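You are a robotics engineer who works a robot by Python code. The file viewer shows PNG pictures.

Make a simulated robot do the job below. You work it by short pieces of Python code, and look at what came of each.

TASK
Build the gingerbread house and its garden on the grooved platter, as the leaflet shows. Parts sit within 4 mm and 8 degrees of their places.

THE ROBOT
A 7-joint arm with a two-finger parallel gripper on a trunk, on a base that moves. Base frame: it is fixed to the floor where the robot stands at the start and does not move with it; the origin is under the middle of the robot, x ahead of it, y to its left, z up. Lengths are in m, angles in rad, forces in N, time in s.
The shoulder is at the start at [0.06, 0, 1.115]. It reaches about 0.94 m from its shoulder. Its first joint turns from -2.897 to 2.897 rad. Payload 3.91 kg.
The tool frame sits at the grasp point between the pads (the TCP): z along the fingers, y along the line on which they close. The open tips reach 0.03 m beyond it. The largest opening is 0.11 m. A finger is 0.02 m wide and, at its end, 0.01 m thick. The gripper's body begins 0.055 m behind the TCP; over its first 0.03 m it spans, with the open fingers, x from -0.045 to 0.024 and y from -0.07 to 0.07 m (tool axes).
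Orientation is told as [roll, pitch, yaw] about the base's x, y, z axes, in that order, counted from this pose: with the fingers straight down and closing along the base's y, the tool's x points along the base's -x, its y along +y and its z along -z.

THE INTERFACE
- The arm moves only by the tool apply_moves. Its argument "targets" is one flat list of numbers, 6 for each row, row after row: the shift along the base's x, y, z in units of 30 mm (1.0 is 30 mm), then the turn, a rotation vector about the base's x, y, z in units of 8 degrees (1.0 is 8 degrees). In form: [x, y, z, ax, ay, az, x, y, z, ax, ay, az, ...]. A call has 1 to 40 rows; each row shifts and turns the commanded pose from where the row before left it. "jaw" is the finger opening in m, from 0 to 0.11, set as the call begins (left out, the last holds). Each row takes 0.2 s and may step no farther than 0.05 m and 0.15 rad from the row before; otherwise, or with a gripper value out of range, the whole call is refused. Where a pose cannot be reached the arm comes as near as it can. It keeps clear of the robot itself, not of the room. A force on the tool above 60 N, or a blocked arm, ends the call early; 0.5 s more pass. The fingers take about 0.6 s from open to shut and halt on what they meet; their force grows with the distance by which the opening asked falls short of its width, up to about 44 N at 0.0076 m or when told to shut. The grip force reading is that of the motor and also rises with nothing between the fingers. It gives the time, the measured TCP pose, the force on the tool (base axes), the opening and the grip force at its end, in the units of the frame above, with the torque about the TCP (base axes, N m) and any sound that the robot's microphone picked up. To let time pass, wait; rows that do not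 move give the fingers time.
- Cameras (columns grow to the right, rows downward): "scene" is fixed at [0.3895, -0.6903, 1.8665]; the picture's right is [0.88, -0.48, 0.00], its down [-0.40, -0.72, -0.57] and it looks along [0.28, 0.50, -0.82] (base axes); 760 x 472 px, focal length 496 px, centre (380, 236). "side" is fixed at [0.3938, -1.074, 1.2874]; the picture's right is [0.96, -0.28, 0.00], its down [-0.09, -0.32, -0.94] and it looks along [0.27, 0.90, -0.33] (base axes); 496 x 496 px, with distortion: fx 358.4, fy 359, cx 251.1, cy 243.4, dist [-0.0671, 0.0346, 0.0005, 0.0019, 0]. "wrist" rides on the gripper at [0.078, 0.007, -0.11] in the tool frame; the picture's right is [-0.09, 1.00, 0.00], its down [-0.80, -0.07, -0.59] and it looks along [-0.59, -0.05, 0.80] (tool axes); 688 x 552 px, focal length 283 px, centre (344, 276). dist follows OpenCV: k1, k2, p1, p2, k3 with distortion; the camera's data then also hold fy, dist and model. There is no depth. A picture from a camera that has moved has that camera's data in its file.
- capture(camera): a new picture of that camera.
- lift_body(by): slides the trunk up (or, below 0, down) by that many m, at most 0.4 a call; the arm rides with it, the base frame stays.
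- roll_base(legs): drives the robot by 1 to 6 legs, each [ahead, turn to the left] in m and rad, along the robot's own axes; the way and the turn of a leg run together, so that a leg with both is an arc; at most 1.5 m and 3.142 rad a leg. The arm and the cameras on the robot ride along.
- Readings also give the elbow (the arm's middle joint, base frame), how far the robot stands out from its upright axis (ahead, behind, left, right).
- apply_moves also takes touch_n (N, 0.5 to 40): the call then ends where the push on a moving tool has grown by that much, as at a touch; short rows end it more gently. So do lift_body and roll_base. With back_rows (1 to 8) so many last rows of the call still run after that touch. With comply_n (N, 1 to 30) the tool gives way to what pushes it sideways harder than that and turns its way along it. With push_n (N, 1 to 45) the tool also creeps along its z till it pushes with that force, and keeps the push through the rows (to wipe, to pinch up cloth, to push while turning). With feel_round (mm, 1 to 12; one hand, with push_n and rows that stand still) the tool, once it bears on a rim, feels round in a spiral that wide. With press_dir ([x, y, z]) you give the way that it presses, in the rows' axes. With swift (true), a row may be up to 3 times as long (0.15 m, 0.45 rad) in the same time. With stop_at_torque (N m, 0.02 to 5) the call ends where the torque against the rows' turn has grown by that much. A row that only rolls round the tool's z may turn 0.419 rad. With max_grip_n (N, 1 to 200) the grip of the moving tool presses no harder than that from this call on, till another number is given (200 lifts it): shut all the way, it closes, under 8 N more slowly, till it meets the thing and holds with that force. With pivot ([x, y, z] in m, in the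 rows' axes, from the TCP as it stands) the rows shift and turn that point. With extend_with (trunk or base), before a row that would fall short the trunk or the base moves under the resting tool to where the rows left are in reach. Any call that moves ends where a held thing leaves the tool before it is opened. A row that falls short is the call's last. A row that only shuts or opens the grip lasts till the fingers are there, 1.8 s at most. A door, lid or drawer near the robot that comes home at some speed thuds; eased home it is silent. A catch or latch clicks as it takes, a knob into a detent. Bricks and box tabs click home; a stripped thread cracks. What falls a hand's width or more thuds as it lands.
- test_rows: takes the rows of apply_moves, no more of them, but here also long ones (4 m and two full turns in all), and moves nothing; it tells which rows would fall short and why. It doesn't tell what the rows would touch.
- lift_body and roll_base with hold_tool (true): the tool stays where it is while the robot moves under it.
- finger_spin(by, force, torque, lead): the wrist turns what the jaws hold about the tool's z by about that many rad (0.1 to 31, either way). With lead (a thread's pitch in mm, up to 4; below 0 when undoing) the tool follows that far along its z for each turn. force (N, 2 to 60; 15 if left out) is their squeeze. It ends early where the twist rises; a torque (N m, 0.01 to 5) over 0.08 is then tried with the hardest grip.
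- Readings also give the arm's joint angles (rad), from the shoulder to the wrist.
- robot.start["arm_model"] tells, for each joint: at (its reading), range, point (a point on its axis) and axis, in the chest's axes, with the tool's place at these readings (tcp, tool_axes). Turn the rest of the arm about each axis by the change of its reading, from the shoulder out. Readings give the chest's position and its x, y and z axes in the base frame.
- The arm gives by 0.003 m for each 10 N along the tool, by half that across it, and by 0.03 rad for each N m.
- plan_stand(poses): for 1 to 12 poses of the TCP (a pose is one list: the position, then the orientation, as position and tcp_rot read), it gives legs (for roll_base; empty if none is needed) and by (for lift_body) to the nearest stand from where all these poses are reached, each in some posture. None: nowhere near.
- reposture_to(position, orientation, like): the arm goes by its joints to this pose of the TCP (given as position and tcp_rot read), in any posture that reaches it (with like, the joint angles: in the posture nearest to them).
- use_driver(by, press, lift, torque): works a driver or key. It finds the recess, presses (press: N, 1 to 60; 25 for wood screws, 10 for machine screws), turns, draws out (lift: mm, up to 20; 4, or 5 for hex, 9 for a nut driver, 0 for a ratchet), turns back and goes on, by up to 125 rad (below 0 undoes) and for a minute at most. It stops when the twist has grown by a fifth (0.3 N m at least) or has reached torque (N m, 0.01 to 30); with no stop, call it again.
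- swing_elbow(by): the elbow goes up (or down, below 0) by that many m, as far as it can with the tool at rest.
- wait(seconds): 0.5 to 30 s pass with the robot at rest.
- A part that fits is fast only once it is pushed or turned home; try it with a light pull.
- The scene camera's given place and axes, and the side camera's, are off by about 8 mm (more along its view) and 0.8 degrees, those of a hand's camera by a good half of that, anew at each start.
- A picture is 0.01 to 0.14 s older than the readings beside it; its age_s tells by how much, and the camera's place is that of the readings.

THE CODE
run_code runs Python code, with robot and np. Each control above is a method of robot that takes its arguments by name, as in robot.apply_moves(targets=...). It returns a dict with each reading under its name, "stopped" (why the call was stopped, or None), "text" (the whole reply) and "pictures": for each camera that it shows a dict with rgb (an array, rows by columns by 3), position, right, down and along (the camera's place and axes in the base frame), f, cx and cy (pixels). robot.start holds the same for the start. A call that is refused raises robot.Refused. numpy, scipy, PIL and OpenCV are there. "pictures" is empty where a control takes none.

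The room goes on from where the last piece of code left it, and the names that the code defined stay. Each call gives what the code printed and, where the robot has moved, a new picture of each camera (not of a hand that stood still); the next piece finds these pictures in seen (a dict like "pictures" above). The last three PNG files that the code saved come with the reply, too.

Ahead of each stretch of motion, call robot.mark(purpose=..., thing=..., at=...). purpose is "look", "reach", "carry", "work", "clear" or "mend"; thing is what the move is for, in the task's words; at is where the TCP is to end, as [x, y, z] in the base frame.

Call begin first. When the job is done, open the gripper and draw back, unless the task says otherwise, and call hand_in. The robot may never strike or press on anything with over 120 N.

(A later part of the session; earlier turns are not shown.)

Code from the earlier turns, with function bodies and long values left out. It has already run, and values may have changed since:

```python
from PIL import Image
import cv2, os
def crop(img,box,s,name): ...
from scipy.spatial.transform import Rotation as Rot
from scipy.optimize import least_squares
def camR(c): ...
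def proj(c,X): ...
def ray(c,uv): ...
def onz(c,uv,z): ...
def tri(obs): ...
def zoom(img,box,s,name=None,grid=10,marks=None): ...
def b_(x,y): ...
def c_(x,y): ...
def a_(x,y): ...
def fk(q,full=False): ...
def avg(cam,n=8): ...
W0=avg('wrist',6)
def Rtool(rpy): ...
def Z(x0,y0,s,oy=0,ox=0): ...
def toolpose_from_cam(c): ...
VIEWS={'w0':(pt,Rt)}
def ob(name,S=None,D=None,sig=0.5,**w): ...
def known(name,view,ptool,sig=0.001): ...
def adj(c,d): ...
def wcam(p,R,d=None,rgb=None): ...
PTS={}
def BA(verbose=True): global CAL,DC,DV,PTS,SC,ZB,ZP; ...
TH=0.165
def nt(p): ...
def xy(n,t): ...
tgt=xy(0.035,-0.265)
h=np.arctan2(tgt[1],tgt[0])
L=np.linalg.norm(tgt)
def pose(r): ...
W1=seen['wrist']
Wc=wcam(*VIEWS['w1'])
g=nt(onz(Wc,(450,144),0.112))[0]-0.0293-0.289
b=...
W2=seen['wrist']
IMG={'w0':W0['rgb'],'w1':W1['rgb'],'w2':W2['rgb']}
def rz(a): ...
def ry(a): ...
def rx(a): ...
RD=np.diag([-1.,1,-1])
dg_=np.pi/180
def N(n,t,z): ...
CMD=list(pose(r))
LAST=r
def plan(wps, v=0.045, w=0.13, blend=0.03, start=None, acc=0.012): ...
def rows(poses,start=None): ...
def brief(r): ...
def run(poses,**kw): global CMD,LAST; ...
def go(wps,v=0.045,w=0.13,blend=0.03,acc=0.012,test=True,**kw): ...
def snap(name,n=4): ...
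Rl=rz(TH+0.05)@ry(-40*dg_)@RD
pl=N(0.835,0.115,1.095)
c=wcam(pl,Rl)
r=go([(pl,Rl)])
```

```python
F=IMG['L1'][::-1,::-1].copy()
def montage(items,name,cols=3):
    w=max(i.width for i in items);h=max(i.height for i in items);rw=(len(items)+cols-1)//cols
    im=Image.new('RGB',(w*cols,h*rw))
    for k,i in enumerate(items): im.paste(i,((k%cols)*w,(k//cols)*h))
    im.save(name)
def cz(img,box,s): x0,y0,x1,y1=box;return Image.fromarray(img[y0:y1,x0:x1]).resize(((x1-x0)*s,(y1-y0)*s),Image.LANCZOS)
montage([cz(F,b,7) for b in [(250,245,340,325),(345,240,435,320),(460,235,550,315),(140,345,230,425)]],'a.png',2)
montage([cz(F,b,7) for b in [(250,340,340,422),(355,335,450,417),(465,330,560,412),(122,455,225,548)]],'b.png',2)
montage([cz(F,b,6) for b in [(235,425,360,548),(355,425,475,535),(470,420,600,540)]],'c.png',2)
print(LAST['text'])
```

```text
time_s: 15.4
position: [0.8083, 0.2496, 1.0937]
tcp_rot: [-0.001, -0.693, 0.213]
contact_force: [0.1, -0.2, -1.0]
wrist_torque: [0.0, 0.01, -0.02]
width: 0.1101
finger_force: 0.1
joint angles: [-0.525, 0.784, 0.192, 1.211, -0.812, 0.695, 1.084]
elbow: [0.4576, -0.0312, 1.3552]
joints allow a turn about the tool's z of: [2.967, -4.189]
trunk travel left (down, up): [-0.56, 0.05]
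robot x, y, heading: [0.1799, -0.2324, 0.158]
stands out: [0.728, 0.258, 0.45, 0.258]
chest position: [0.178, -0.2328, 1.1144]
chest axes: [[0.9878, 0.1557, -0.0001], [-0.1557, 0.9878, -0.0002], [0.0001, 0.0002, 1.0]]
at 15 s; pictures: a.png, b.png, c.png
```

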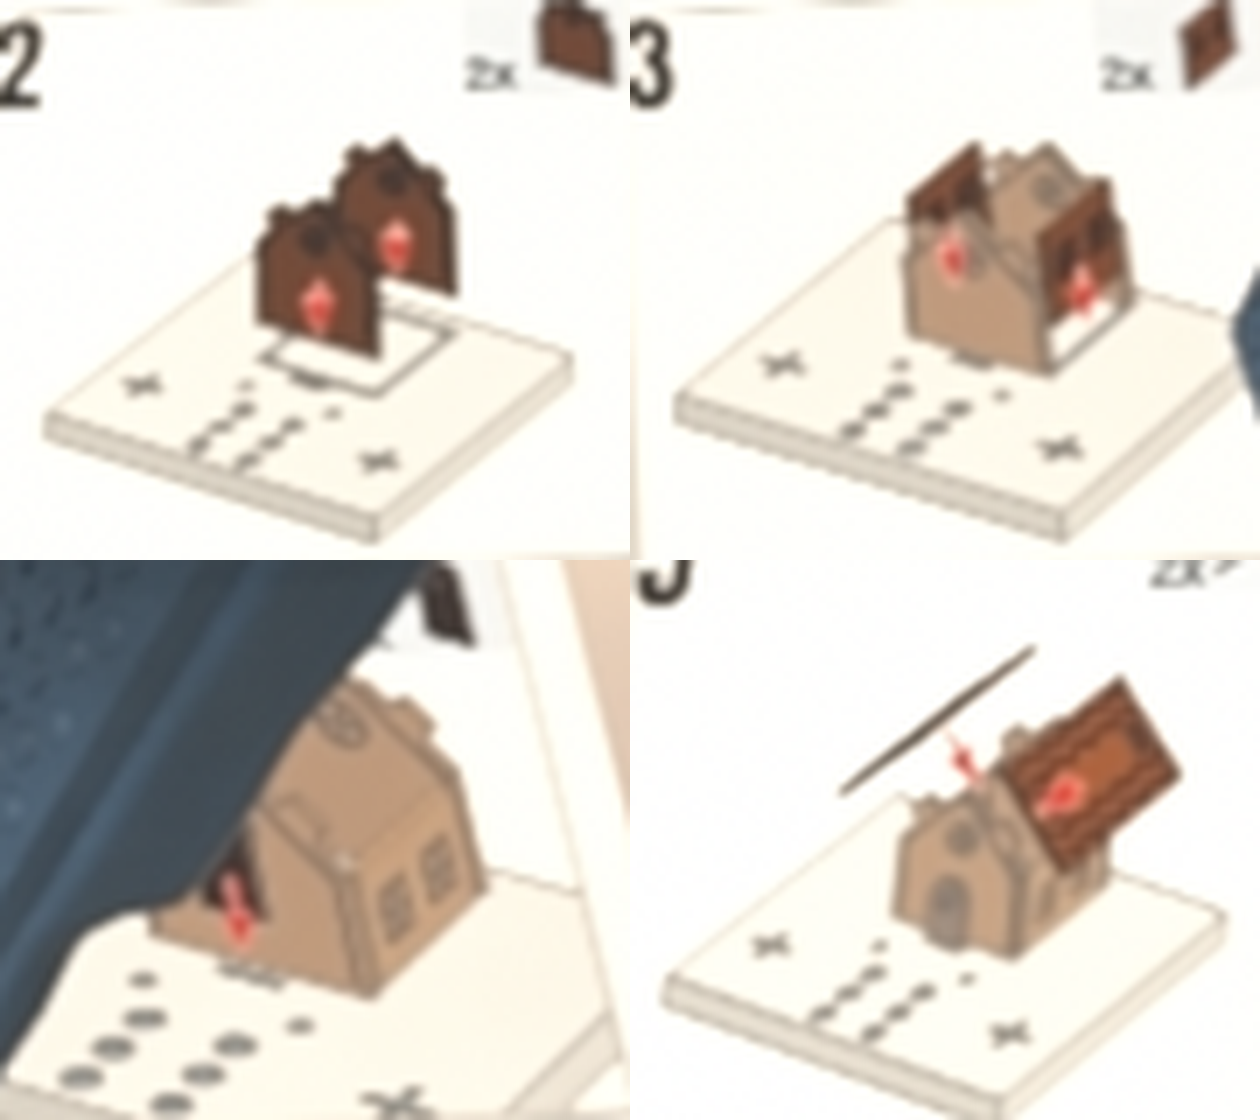

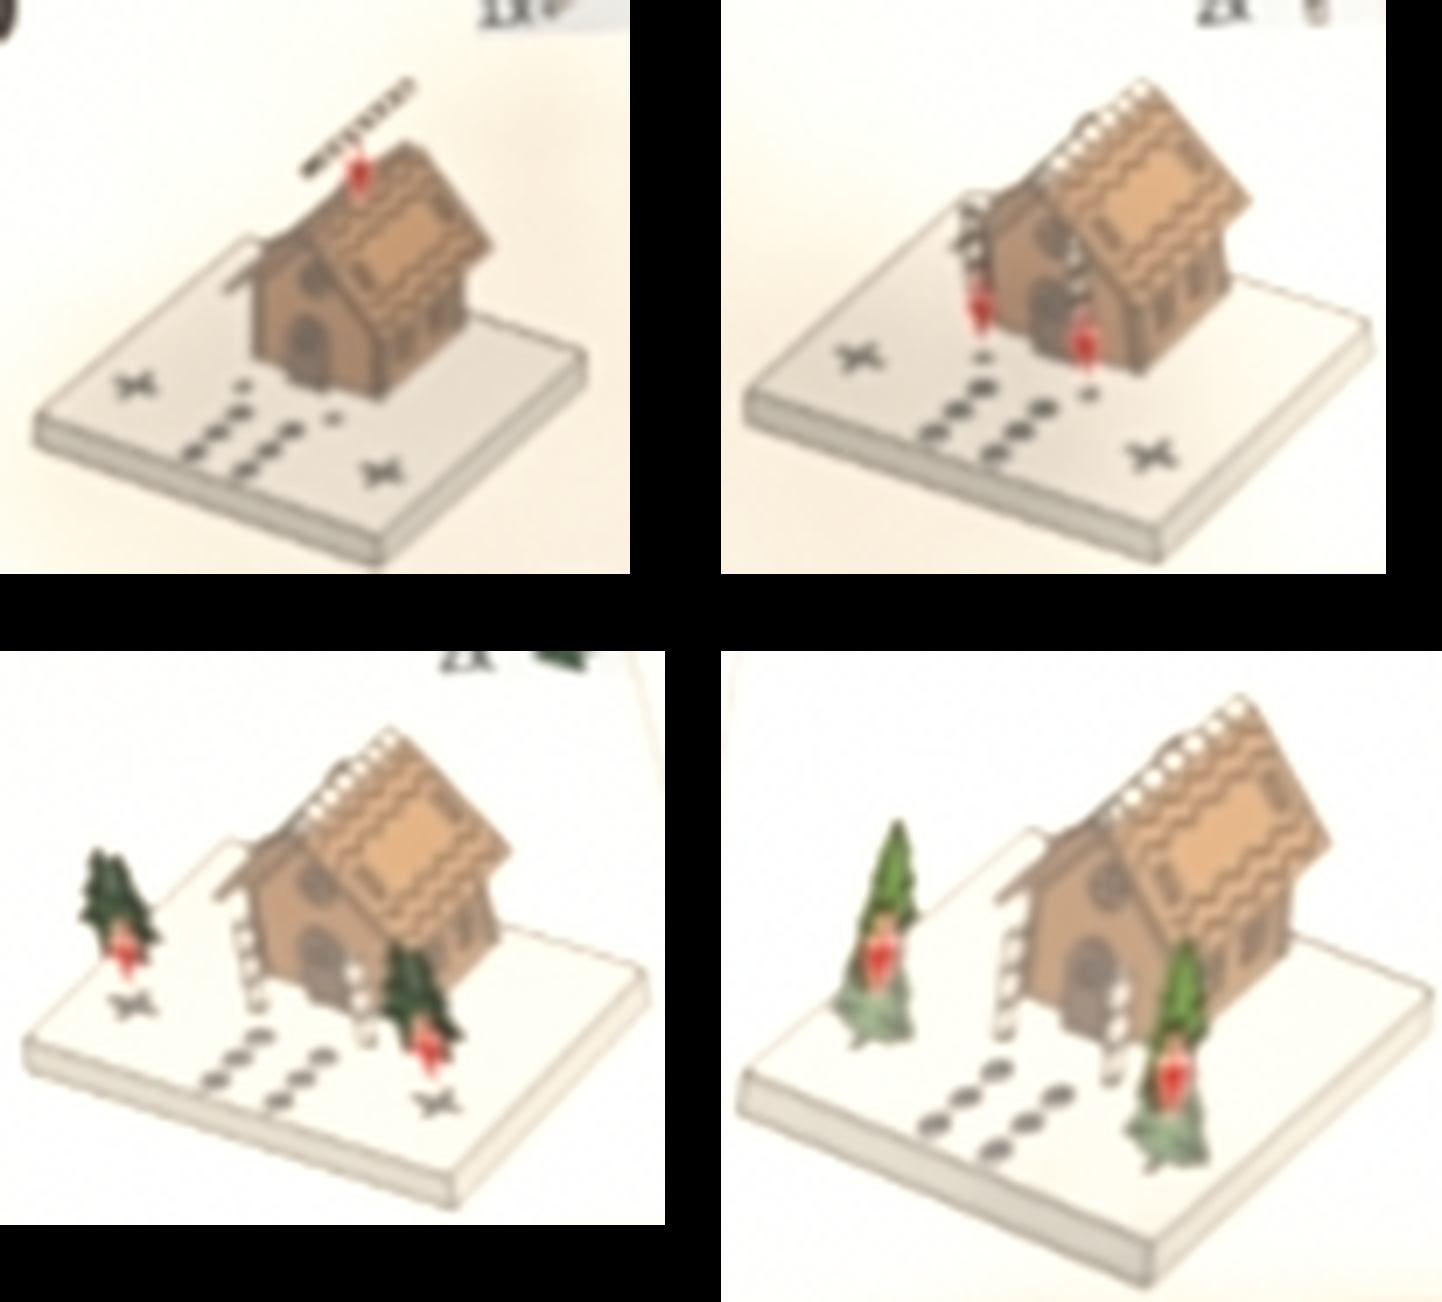

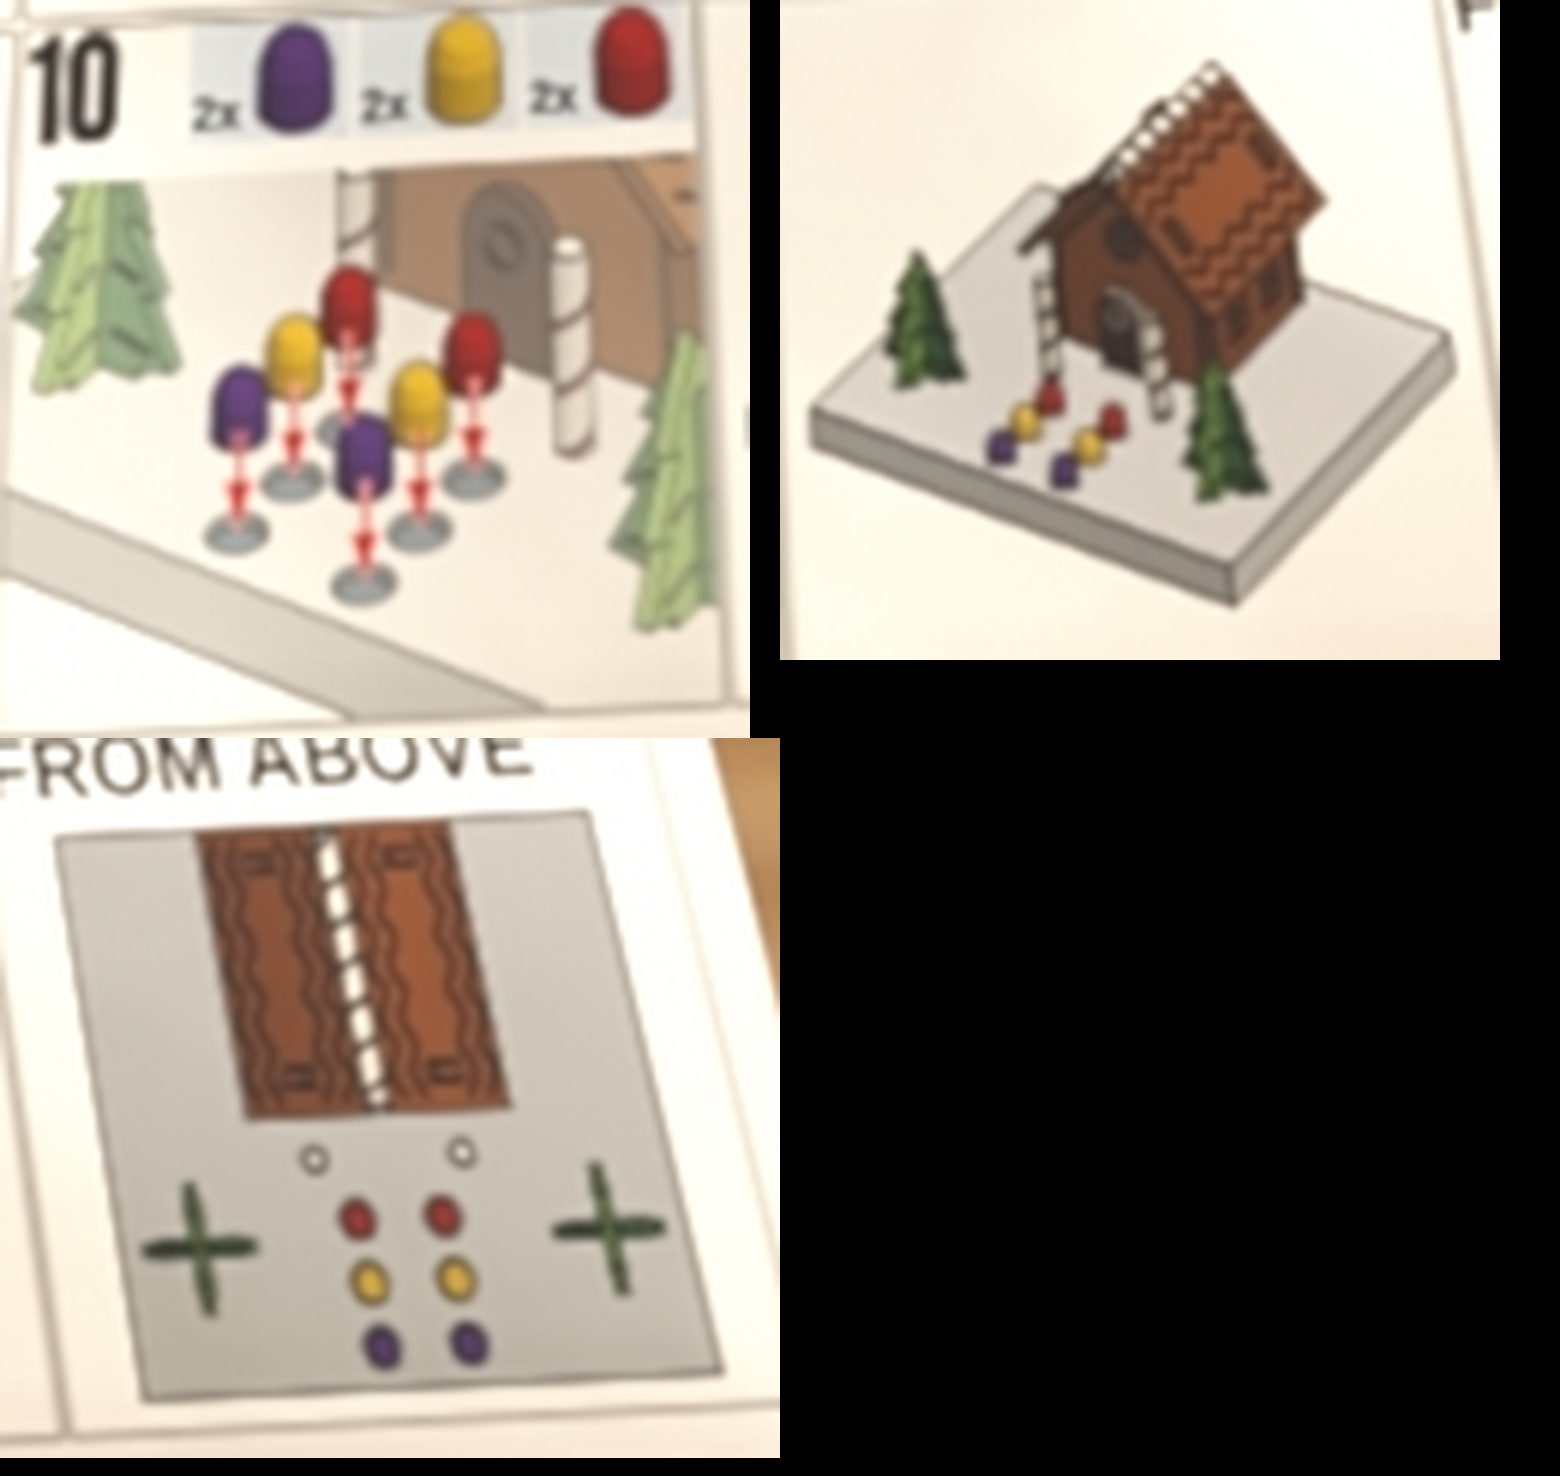

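```python
def RT(yaw,lean=0.): 
    # lean>0: the wrist leans to the camera's side
    return rz(yaw)@ry(-lean)@RD
PY=-0.074
Rv=RT(PY-np.pi/2,-15*dg_);pv=np.array([0.665,0.215,1.03])
c=wcam(pv,Rv)
for n in ['P_xL','P_xR','P_R1','P_L1','P_door','P_br','P_bl']: print(n,proj(c,PTS[n]))
print(proj(c,[[0.76,0.32,0.875],[0.75,0.2,0.875]]))
robot.mark(purpose="reach",thing="first gable wall",at=list(N(0.811,-0.438,0.995)))
r=go([(pv,Rv)])
snap('P1',6)
```

```text
P_xL [[205.9863  16.8401]]
P_xR [[260.1331 282.7493]]
P_R1 [[192.9588 200.7716]]
P_L1 [[178.3955 146.6298]]
P_door [[307.6029 163.9296]]
P_br [[453.4542 308.6038]]
P_bl [[482.4098 -99.5564]]
[[448.2885  71.9327]
 [440.6809 219.5568]]
t 19.8 p [0.6653 0.2129 1.0311] rpy [0.004, 0.262, -1.639] F [-0.3, 0.3, -0.2] T [0.01, 0.01, -0.02] w 0.1101 0.1 err [ 0.3 -2.1  1.1] [-0.0001 -0.0039  0.0048] q [-0.443, 0.663, 0.204, 1.511, 0.072, 0.782, 2.344] stop None
at 20 s; pictures: scene, wrist, side
```

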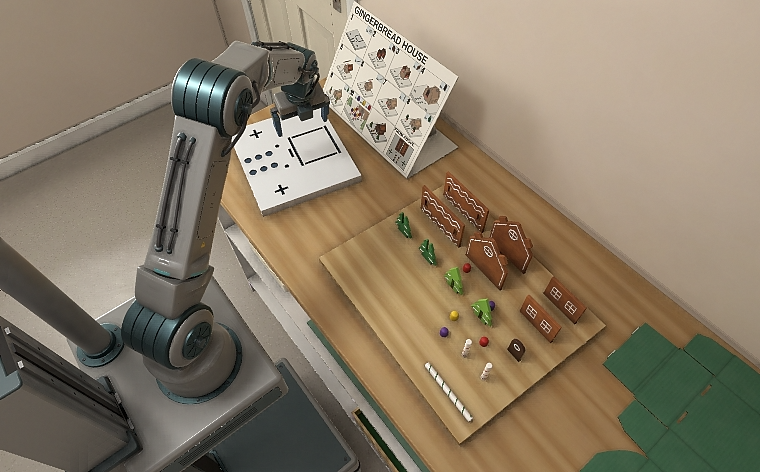

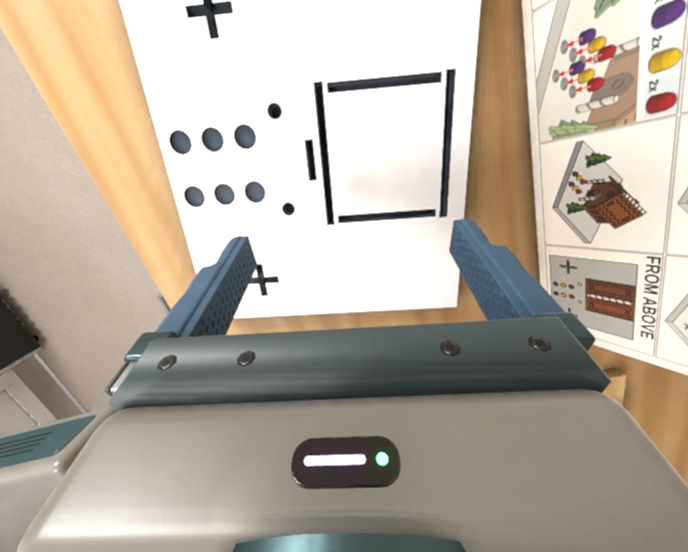

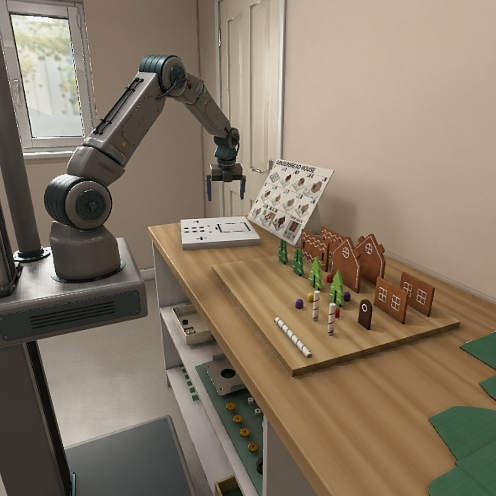

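```python
from scipy import ndimage as ndi
def rectify(c,img,o,ex,ey,ur,vr,res=0.00025):
    us=np.arange(ur[0],ur[1],res);vs=np.arange(vr[0],vr[1],res);U,V=np.meshgrid(us,vs)
    X=np.array(o)+U[...,None]*np.array(ex)+V[...,None]*np.array(ey)
    uv=proj(c,X.reshape(-1,3)).reshape(U.shape+(2,)).astype(np.float32)
    return cv2.remap(img,uv[...,0],uv[...,1],cv2.INTER_CUBIC),us,vs
def lin_(img): return (img.astype(float)/255)**2.2
c=wcam(*VIEWS['P1'])
ex=rz(PY)[:,0];ey=rz(PY)[:,1];o=np.array([0.70,0.265,ZP])
im,us,vs=rectify(c,IMG['P1'],o,ex,ey,(-0.22,0.09),(-0.17,0.17))
Image.fromarray(im[::-1]).save('a.png')
g=im.astype(float).mean(2)
lab,n=ndi.label(g<165)
for i,sl in enumerate(ndi.find_objects(lab)):
    m=lab==i+1
    if 300<m.sum()<30000:
        yy,xx=np.nonzero(m);Q=np.c_[us[xx],vs[yy]]*1000
        C=np.cov(Q.T);w_,v_=np.linalg.eigh(C)
        print(Q.mean(0).round(2),'ext',(np.sqrt(np.diag(C)*12)).round(2),'d',round(2*np.sqrt(m.sum()/np.pi)*.25,2),'ang',round(np.degrees(np.arctan2(v_[1,1],v_[0,1]))%180,2),proj(c,o+ex*Q[:,0].mean()/1000+ey*Q[:,1].mean()/1000))
zoom(IMG['P1'],(260,55,470,235),6,'b.png')
```

```text
[58.34 -1.25] ext [  7.19 120.63] d 33.13 ang 89.8 [[446.2842 150.4037]]
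[-51.63   0.55] ext [  6.68 119.8 ] d 31.87 ang 89.79 [[324.3871 158.494 ]]
[  4.15 -55.43] ext [94.46  6.88] d 28.71 ang 179.81 [[386.9228 215.555 ]]
[-91.77 -41.65] ext [ 9.9  10.02] d 11.5 ang 73.65 [[287.9895 208.5296]]
[-121.69  -23.56] ext [16.2  16.35] d 18.79 ang 105.22 [[254.4396 191.7185]]
[-151.73  -23.47] ext [16.27 16.26] d 18.78 ang 135.9 [[223.9244 194.0223]]
[-181.64  -23.36] ext [16.25 16.3 ] d 18.79 ang 130.93 [[193.8636 196.28  ]]
[-64.63   0.19] ext [ 6.54 33.94] d 16.84 ang 89.77 [[310.3762 160.0917]]
[-181.44   24.54] ext [16.39 16.54] d 19.01 ang 114.37 [[179.9096 141.9558]]
[-151.49   24.43] ext [16.39 16.61] d 19.05 ang 101.57 [[211.9579 139.2069]]
[-121.51   24.35] ext [16.39 16.6 ] d 19.05 ang 99.07 [[244.4336 136.3935]]
[-91.44  42.22] ext [10.19 10.21] d 11.77 ang 129.67 [[274.0464 110.6047]]
[ 3.82 55.44] ext [94.38  6.95] d 28.89 ang 179.86 [[383.6352  81.995 ]]
at 20 s; pictures: a.png, b.png
```

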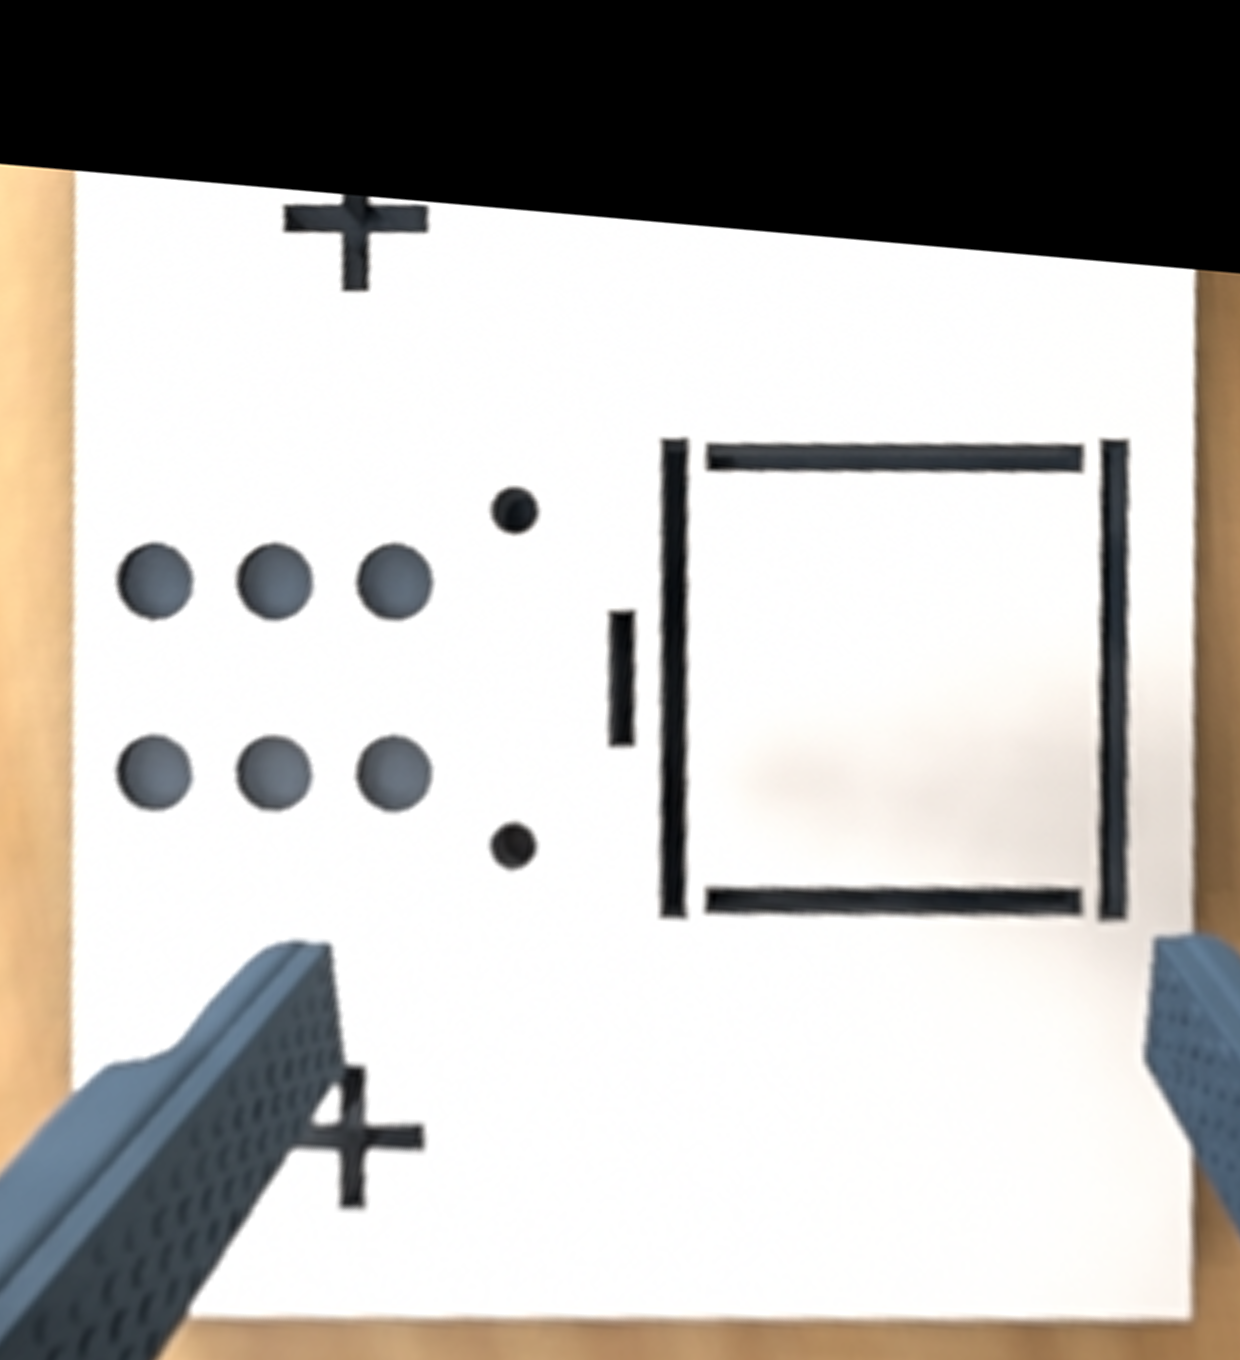

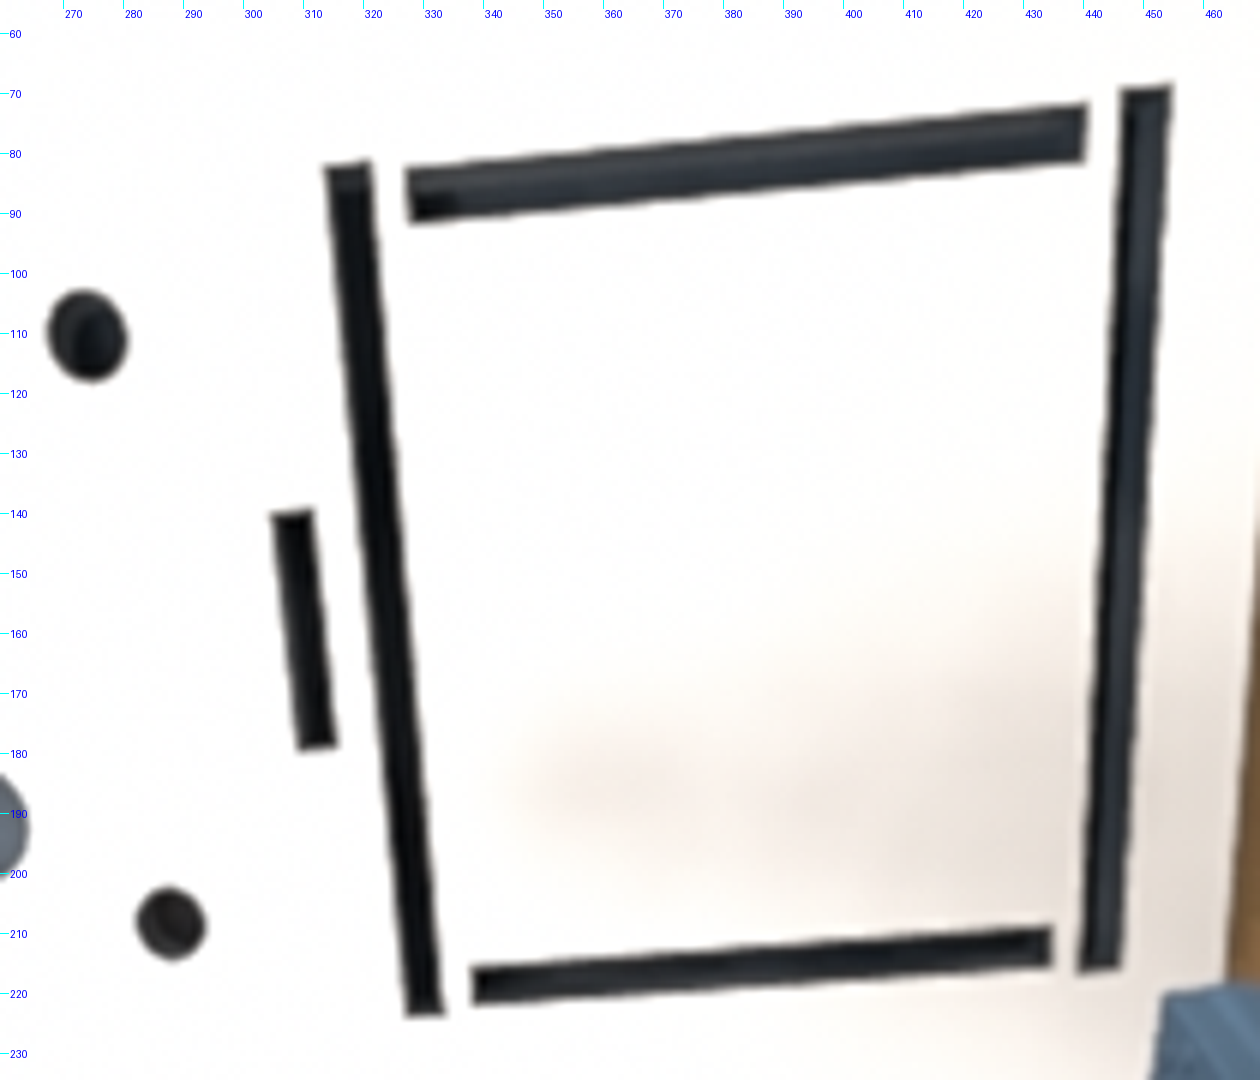

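```python
PM=dict(gw=7.0,gl=120.4,wl=94.4,wv=55.45,dl=34.2,cd=11.8,gd=19.1,xl=36.0)
def plat_edges(PM=PM,step=2.0):
    E=[] # point(u,v), outward normal (dark->bright), feature name
    def rect(name,cu,cv,a,b,skip=None):
        for s in(-1,1):
            for t in np.arange(-b/2+1.8,b/2-1.7,step):
                if skip is None or abs(t)>skip or b<10: E.append((cu+s*a/2,cv+t,s,0,name))
            for t in np.arange(-a/2+1.8,a/2-1.7,step):
                if skip is None or abs(t)>skip or a<10: E.append((cu+t,cv+s*b/2,0,s,name))
    def circ(name,cu,cv,d):
        for a in np.linspace(0,2*np.pi,int(np.pi*d/step),endpoint=False): E.append((cu+d/2*np.cos(a),cv+d/2*np.sin(a),np.cos(a),np.sin(a),name))
    g=PM['gw']
    rect('gR',55,0,g,PM['gl']);rect('gF',-55,0,g,PM['gl']);rect('wL',0,PM['wv'],PM['wl'],g);rect('wR',0,-PM['wv'],PM['wl'],g);rect('door',-68,0,g,PM['dl'])
    for s,n in((1,'L'),(-1,'R')):
        circ('c'+n,-95,42*s,PM['cd'])
        for k,u in enumerate((-185,-155,-125)): circ('%s%d'%(n,k+1),u,24*s,PM['gd'])
        rect('x'+n,-135,115*s,g,PM['xl'],5.5);rect('x'+n,-135,115*s,PM['xl'],g,5.5)
    A=np.array([e[:4] for e in E],float);return np.c_[A[:,:2]/1000,np.zeros(len(A))],np.c_[A[:,2:4],np.zeros(len(A))],np.array([e[4] for e in E])
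PLAT=[o+ex*0.0035+ey*0.0,PY-0.0035]
def PP(u,v,h=0.): return PLAT[0]+rz(PLAT[1])@np.array([u,v,h])/1000
def samp(g,uv): return ndi.map_coordinates(g,[uv[...,1],uv[...,0]],order=1,mode='nearest')
def find_plat_edges(c,img,rng=4.0,use=None,mask=None):
    X,Nn,nm=plat_edges();Xw=PLAT[0]+X@rz(PLAT[1]).T;Nw=Nn@rz(PLAT[1]).T;Tw=np.cross([0,0,1],Nw)
    uv=proj(c,Xw);tn=proj(c,Xw+Tw*1e-4)-uv;n2=np.c_[tn[:,1],-tn[:,0]];n2/=np.linalg.norm(n2,axis=1)[:,None]
    n2*=np.sign(((proj(c,Xw+Nw*1e-4)-uv)*n2).sum(1))[:,None]
    g=img.astype(float).mean(2);ts=np.arange(-rng-2,rng+2.01,0.25)
    prof=samp(g,uv[:,None,:]+ts[None,:,None]*n2[:,None,:]);ok=np.zeros(len(uv),bool);off=np.zeros(len(uv))
    front=((Xw-c['position'])@c['along'])>0.02
    for i in range(len(uv)):
        if not(front[i] and 6<uv[i,0]<682 and 6<uv[i,1]<330): continue
        if use is not None and nm[i] not in use: continue
        if mask is not None and mask[int(uv[i,1]),int(uv[i,0])]: continue
        d=np.gradient(prof[i]);k=8+np.argmax(d[8:-8]);lo=prof[i,k-8:k].min();hi=prof[i,k:k+9].max()
        if hi<150 or hi-lo<70 or lo>135: continue
        mid=(lo+hi)/2;j=[j for j in range(k-6,k+6) if prof[i,j]<=mid<prof[i,j+1]]
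        if not j: continue
        j=j[0];off[i]=ts[j]+0.25*(mid-prof[i,j])/(prof[i,j+1]-prof[i,j]);ok[i]=True
    return X[ok],(uv+off[:,None]*n2)[ok],n2[ok],nm[ok]
def fit_plat(c,img,use=None,mask=None,verbose=True,prior=(0.003,0.01),rngs=(4,2,1.5)):
    d=np.zeros(7)
    for rng in rngs:
        X,uv,n2,nm=find_plat_edges(adj(c,d[:6]),img,rng,use,mask);Xw=PLAT[0]+X@rz(PLAT[1]).T
        f=lambda d:np.r_[(((proj(adj(c,d[:6]),Xw)-uv)*n2).sum(1)+d[6])/0.2,d[:3]/prior[0],d[3:6]/prior[1],d[6]/0.3]
        s=least_squares(f,d,loss='cauchy',f_scale=1.5,x_scale=[1e-3]*6+[1]);d=s.x
    e=s.fun[:-7]*0.2
    if verbose: print('platter fit n',len(e),'mad px',round(np.median(abs(e)),3),'dpos mm',d[:3]*1000,'drot',d[3:6],'bias',round(d[6],2),sorted(set(map(str,nm))))
    return adj(c,d[:6]),(X,uv,n2,nm,e,d)
c2,info=fit_plat(c,IMG['P1'])
X,uv,n2,nm,e,d=info
Xe=np.array([(rz(PLAT[1]).T@(onz(c2,q,PLAT[0][2])-PLAT[0]))[:2] for q in uv])*1000
Xm,Nm,_=plat_edges()
for name in sorted(set(nm)):
    m=nm==name;out=[]
    nn=np.array([Nm[np.argmin(np.linalg.norm(Xm-x,axis=1))][:2] for x in X[m]])
    for lab_,dv in(('u-',(-1,0)),('u+',(1,0)),('v-',(0,-1)),('v+',(0,1))):
        k=nn@dv>0.9
        if k.any(): out.append('%s %.2f'%(lab_,np.median((Xe[m][k]-X[m][k][:,:2]*1000)@np.abs(dv))))
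    print(name,out)
```

```text
platter fit n 766 mad px 0.131 dpos mm [ 0.8377 -0.2412  0.0503] drot [ 0.0008  0.0025 -0.0004] bias -0.21 ['L1', 'L2', 'L3', 'R1', 'R2', 'R3', 'cL', 'cR', 'door', 'gF', 'gR', 'wL', 'wR', 'xL', 'xR']
L1 ['u- 0.04', 'u+ -0.07', 'v- -0.04', 'v+ 0.03']
L2 ['u- 0.03', 'u+ -0.01', 'v- -0.09', 'v+ 0.03']
L3 ['u- 0.07', 'u+ -0.00', 'v- -0.01', 'v+ 0.07']
R1 ['u- 0.10', 'u+ -0.17', 'v- 0.14', 'v+ -0.04']
R2 ['u- 0.04', 'u+ -0.15', 'v- 0.15', 'v+ -0.10']
R3 ['u- 0.16', 'u+ -0.08', 'v- 0.06', 'v+ -0.00']
cL ['u- 0.15', 'u+ -0.09', 'v- 0.18', 'v+ -0.14']
cR ['u- 0.24', 'u+ -0.33', 'v- 0.20', 'v+ -0.19']
door ['u- 0.34', 'u+ -0.42', 'v- 0.21', 'v+ -0.25']
gF ['u- 0.37', 'u+ -0.37', 'v- 0.54', 'v+ -0.26']
gR ['u- 0.16', 'u+ -0.15', 'v- 0.22', 'v+ -0.17']
wL ['u- 0.18', 'u+ -0.07', 'v- 0.10', 'v+ -0.07']
wR ['u- 0.39', 'u+ -0.11', 'v- 0.23', 'v+ -0.24']
xL ['u- 0.21', 'u+ -0.28', 'v- 0.02']
xR ['u- 0.48', 'u+ -0.54', 'v- 0.57', 'v+ -0.34']
at 20 s; pictures: none, as the robot has not moved
```

```python
BY=0.107
Rg=RT(BY-np.pi/2)
ph=np.array([0.870,-0.2987,1.05])
robot.mark(purpose="reach",thing="first gable wall",at=[0.870,-0.2987,0.995])
r=go([(ph,Rg)],jaw=0.04)
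snap('G1',6);zoom(IMG['G1'],(200,0,520,340),4,'a.png',grid=20)
```

```text
t 23.4 p [ 0.8698 -0.302   1.0484] rpy [0.003, 0.005, -1.461] F [-0.4, 0.1, 0.6] T [-0.02, -0.01, 0.02] w 0.0399 0.1 err [-0.2 -3.3 -1.6] [ 0.0053 -0.0024  0.0028] q [0.335, 0.803, 0.105, 1.161, -0.077, 1.178, 1.381] stop None
at 23 s; pictures: scene, wrist, side, a.png
```

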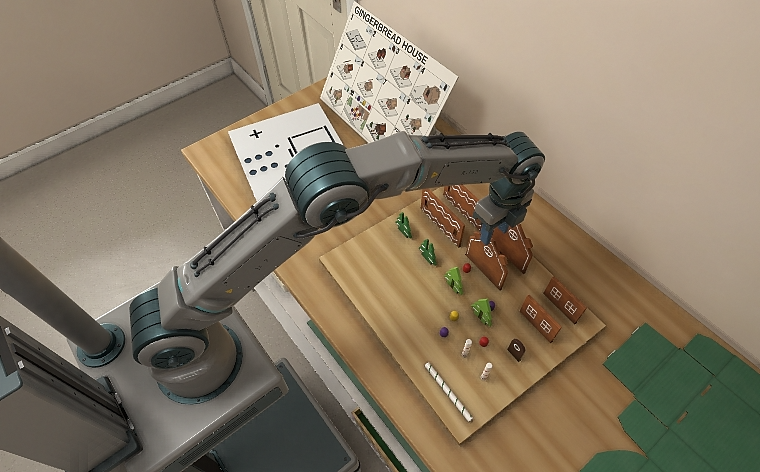

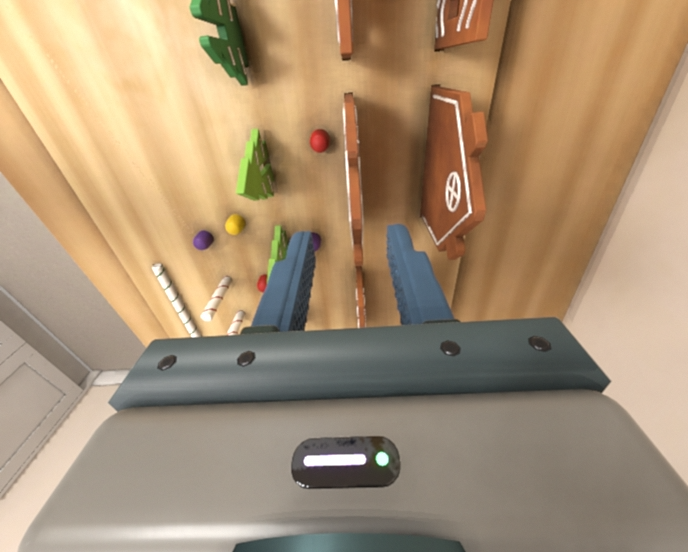

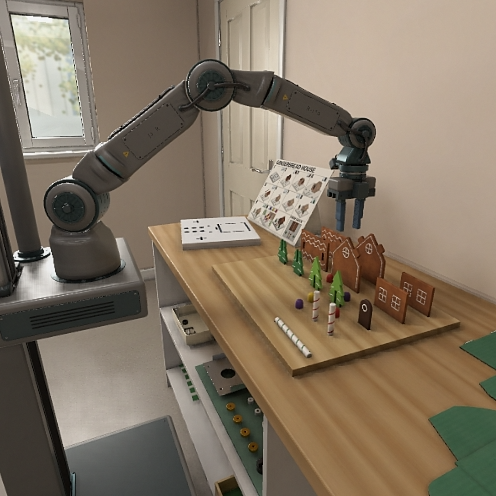

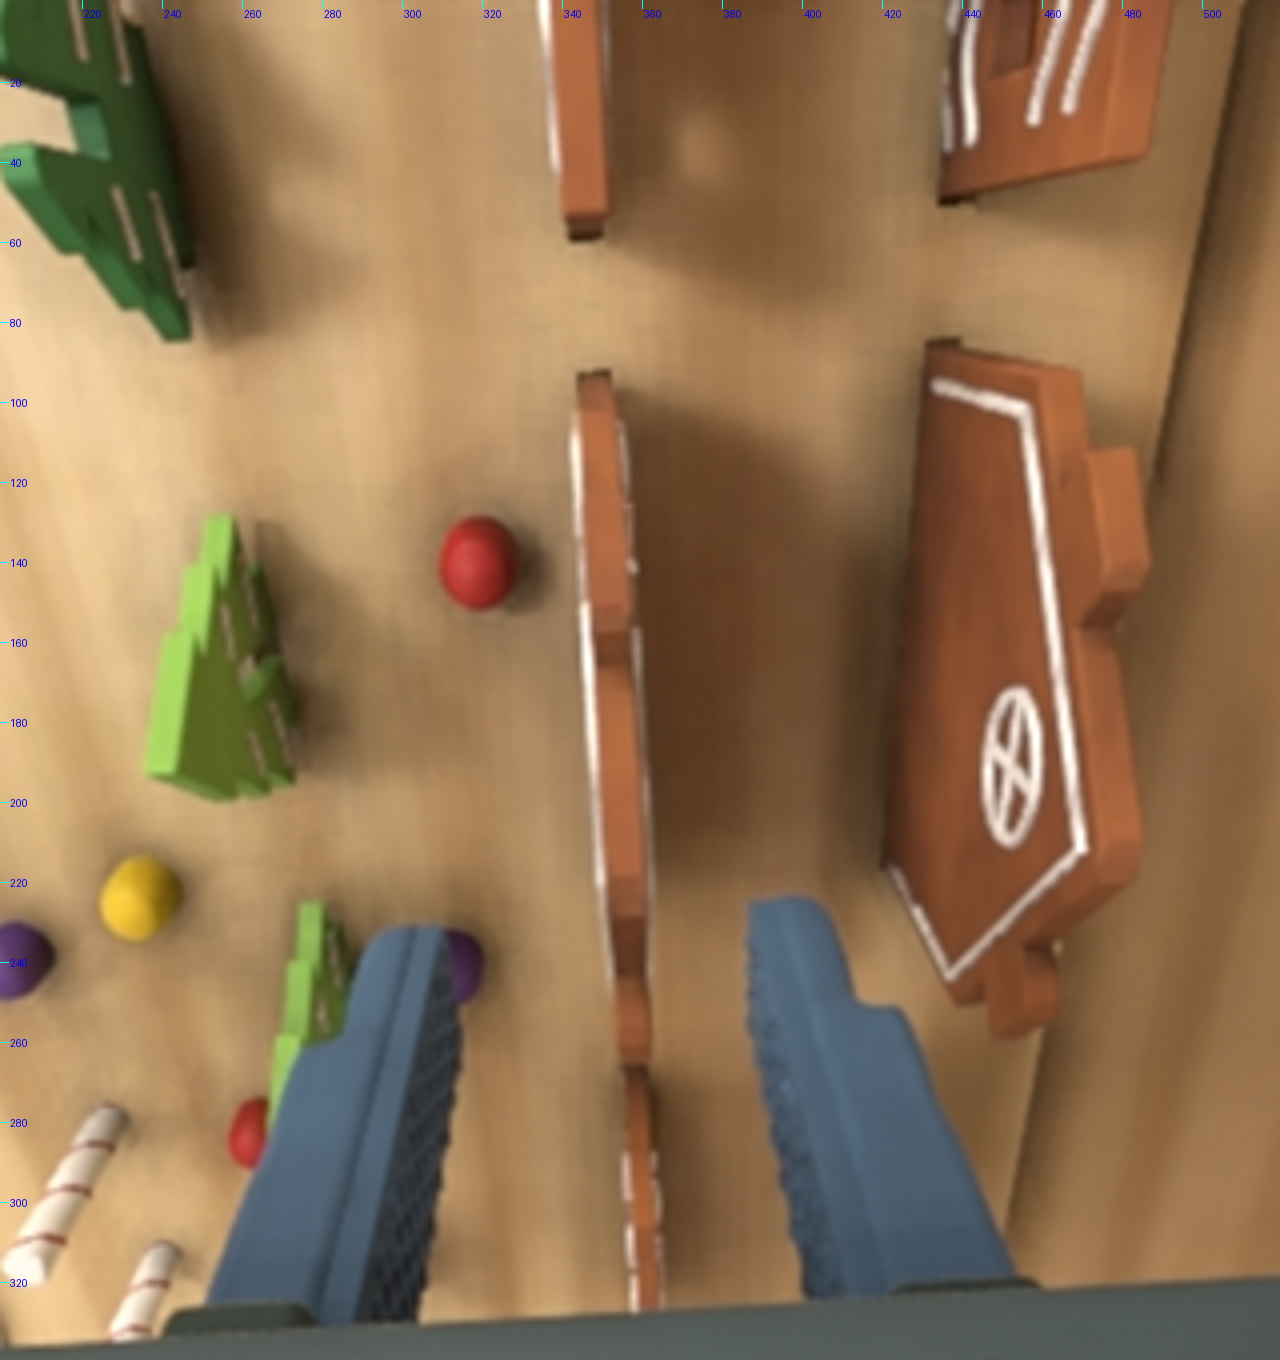

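```python
g1=Z(200,0,4)
ob('gabR_ia',G1=g1(1081,850));ob('gabR_w',G1=g1(1012,766),sig=.3);ob('gabR_ir',G1=g1(950,977))
ob('red2',G1=g1(479,563));ob('yellow1',G1=g1(140,898));ob('purple1',G1=(203,239.7),sig=.7);ob('cane1',G1=g1(24,1267))
for nme,(u,v) in dict(P_R1=(-185,-24),P_R2=(-155,-24),P_R3=(-125,-24),P_L1=(-185,24),P_L2=(-155,24),P_L3=(-125,24),P_cR=(-95,-42),P_cL=(-95,42),P_xR=(-135,-115),P_xL=(-135,115),P_door=(-68,0),P_br=(75,-160)).items():
    ob(nme,P1=tuple(proj(c2,PP(u,v))[0]),sig=0.15)
del VIEWS['L1'],VIEWS['w1'],VIEWS['w2']
montage([zoom(IMG['G1'],(280,215,430,330),8),zoom(IMG['G1'],(325,0,500,115),7)],'a.png',1)
s=BA()
for n in ['gabR_ia','gabR_w','gabR_ir','gabF_ia','gabF_w','gabF_ir','gabF_il','red2','yellow1','purple1','cane1','P_door','P_xL','P_xR']: print(n,PTS[n])
c=wcam(*DV['G1'])
def onplane(c,uv,p0,n):
    o,d=ray(c,uv);return o+d*((np.array(p0)-o)@n)/(d@n)
eb=rz(BY)[:,0];et=rz(BY)[:,1]
def bf(p): return np.array([p@eb,p@et,p[2]])*1000
def BF(a,b,z): return (eb*a+et*b+np.array([0,0,z]))/1000
pl0=PTS['gabR_w']+eb*0.0005
for nme,XY in dict(slot=(926,343),bl=(928,349),eave=(1048,368),tab0=(1085,452),tab1=(1100,448),tab2=(1112,565),tab3=(1081,628),apex=(1107,842),br=(882,865)).items():
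    print(nme,bf(onplane(c,g1(*XY),pl0,eb)))
for XY in [(577,374),(611,371),(569,241),(602,239),(926,342),(960,339),(940,205),(973,203)]: print(bf(onz(c,g1(*XY),ZB)))
print(bf(PTS['gabR_w']),bf(PTS['gabF_w']))
```

```text
cal [[-0.0063 -0.0109  0.0113 -0.0005  0.0157 -0.0143]
 [-0.0015  0.005  -0.0045  0.0053  0.0009  0.0047]
 [ 0.     -0.0019  0.003   0.0091 -0.0001  0.0004]] ZP,ZB 0.8753613406610096 0.8637441822559614 cost 21.13674404142074
gabR_ia [ 0.9442 -0.2942  0.9907]
gabR_w [ 0.9442 -0.2936  0.955 ]
gabR_ir [ 0.949  -0.3468  0.9381]
gabF_ia [ 0.8706 -0.3016  0.989 ]
gabF_w [ 0.8705 -0.3006  0.9537]
gabF_ir [ 0.8754 -0.3554  0.9376]
gabF_il [ 0.8665 -0.246   0.9333]
red2 [ 0.8426 -0.2776  0.8739]
yellow1 [ 0.7474 -0.3638  0.8735]
purple1 [ 0.707  -0.3845  0.8729]
cane1 [ 0.7181 -0.4458  0.9334]
P_door [0.6356 0.2698 0.8754]
P_xL [0.5782 0.3893 0.8754]
P_xR [0.5599 0.1608 0.8754]
slot [ 907.93   -332.9056  865.7118]
bl [ 907.93   -333.8786  867.837 ]
eave [ 907.93   -333.0471  944.4391]
tab0 [ 907.93   -342.2571  965.3137]
tab1 [ 907.93   -341.1655  970.7515]
tab2 [ 907.93   -354.3375  982.0345]
tab3 [ 907.93   -364.5035  974.7378]
apex [ 907.93   -389.0189  997.8175]
br [ 907.93   -453.5568  862.8822]
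[ 833.5372 -332.2323  863.7442]
[ 840.9295 -332.3142  863.7442]
[ 833.8735 -309.2196  863.7442]
[ 840.6425 -309.4732  863.7442]
[ 908.3957 -332.8452  863.7442]
[ 915.5699 -332.925   863.7442]
[ 909.0219 -309.8674  863.7442]
[ 915.6127 -310.1163  863.7442]
[ 907.43   -392.7157  955.0393] [ 833.4428 -391.8058  953.711 ]
at 23 s; pictures: a.png
```

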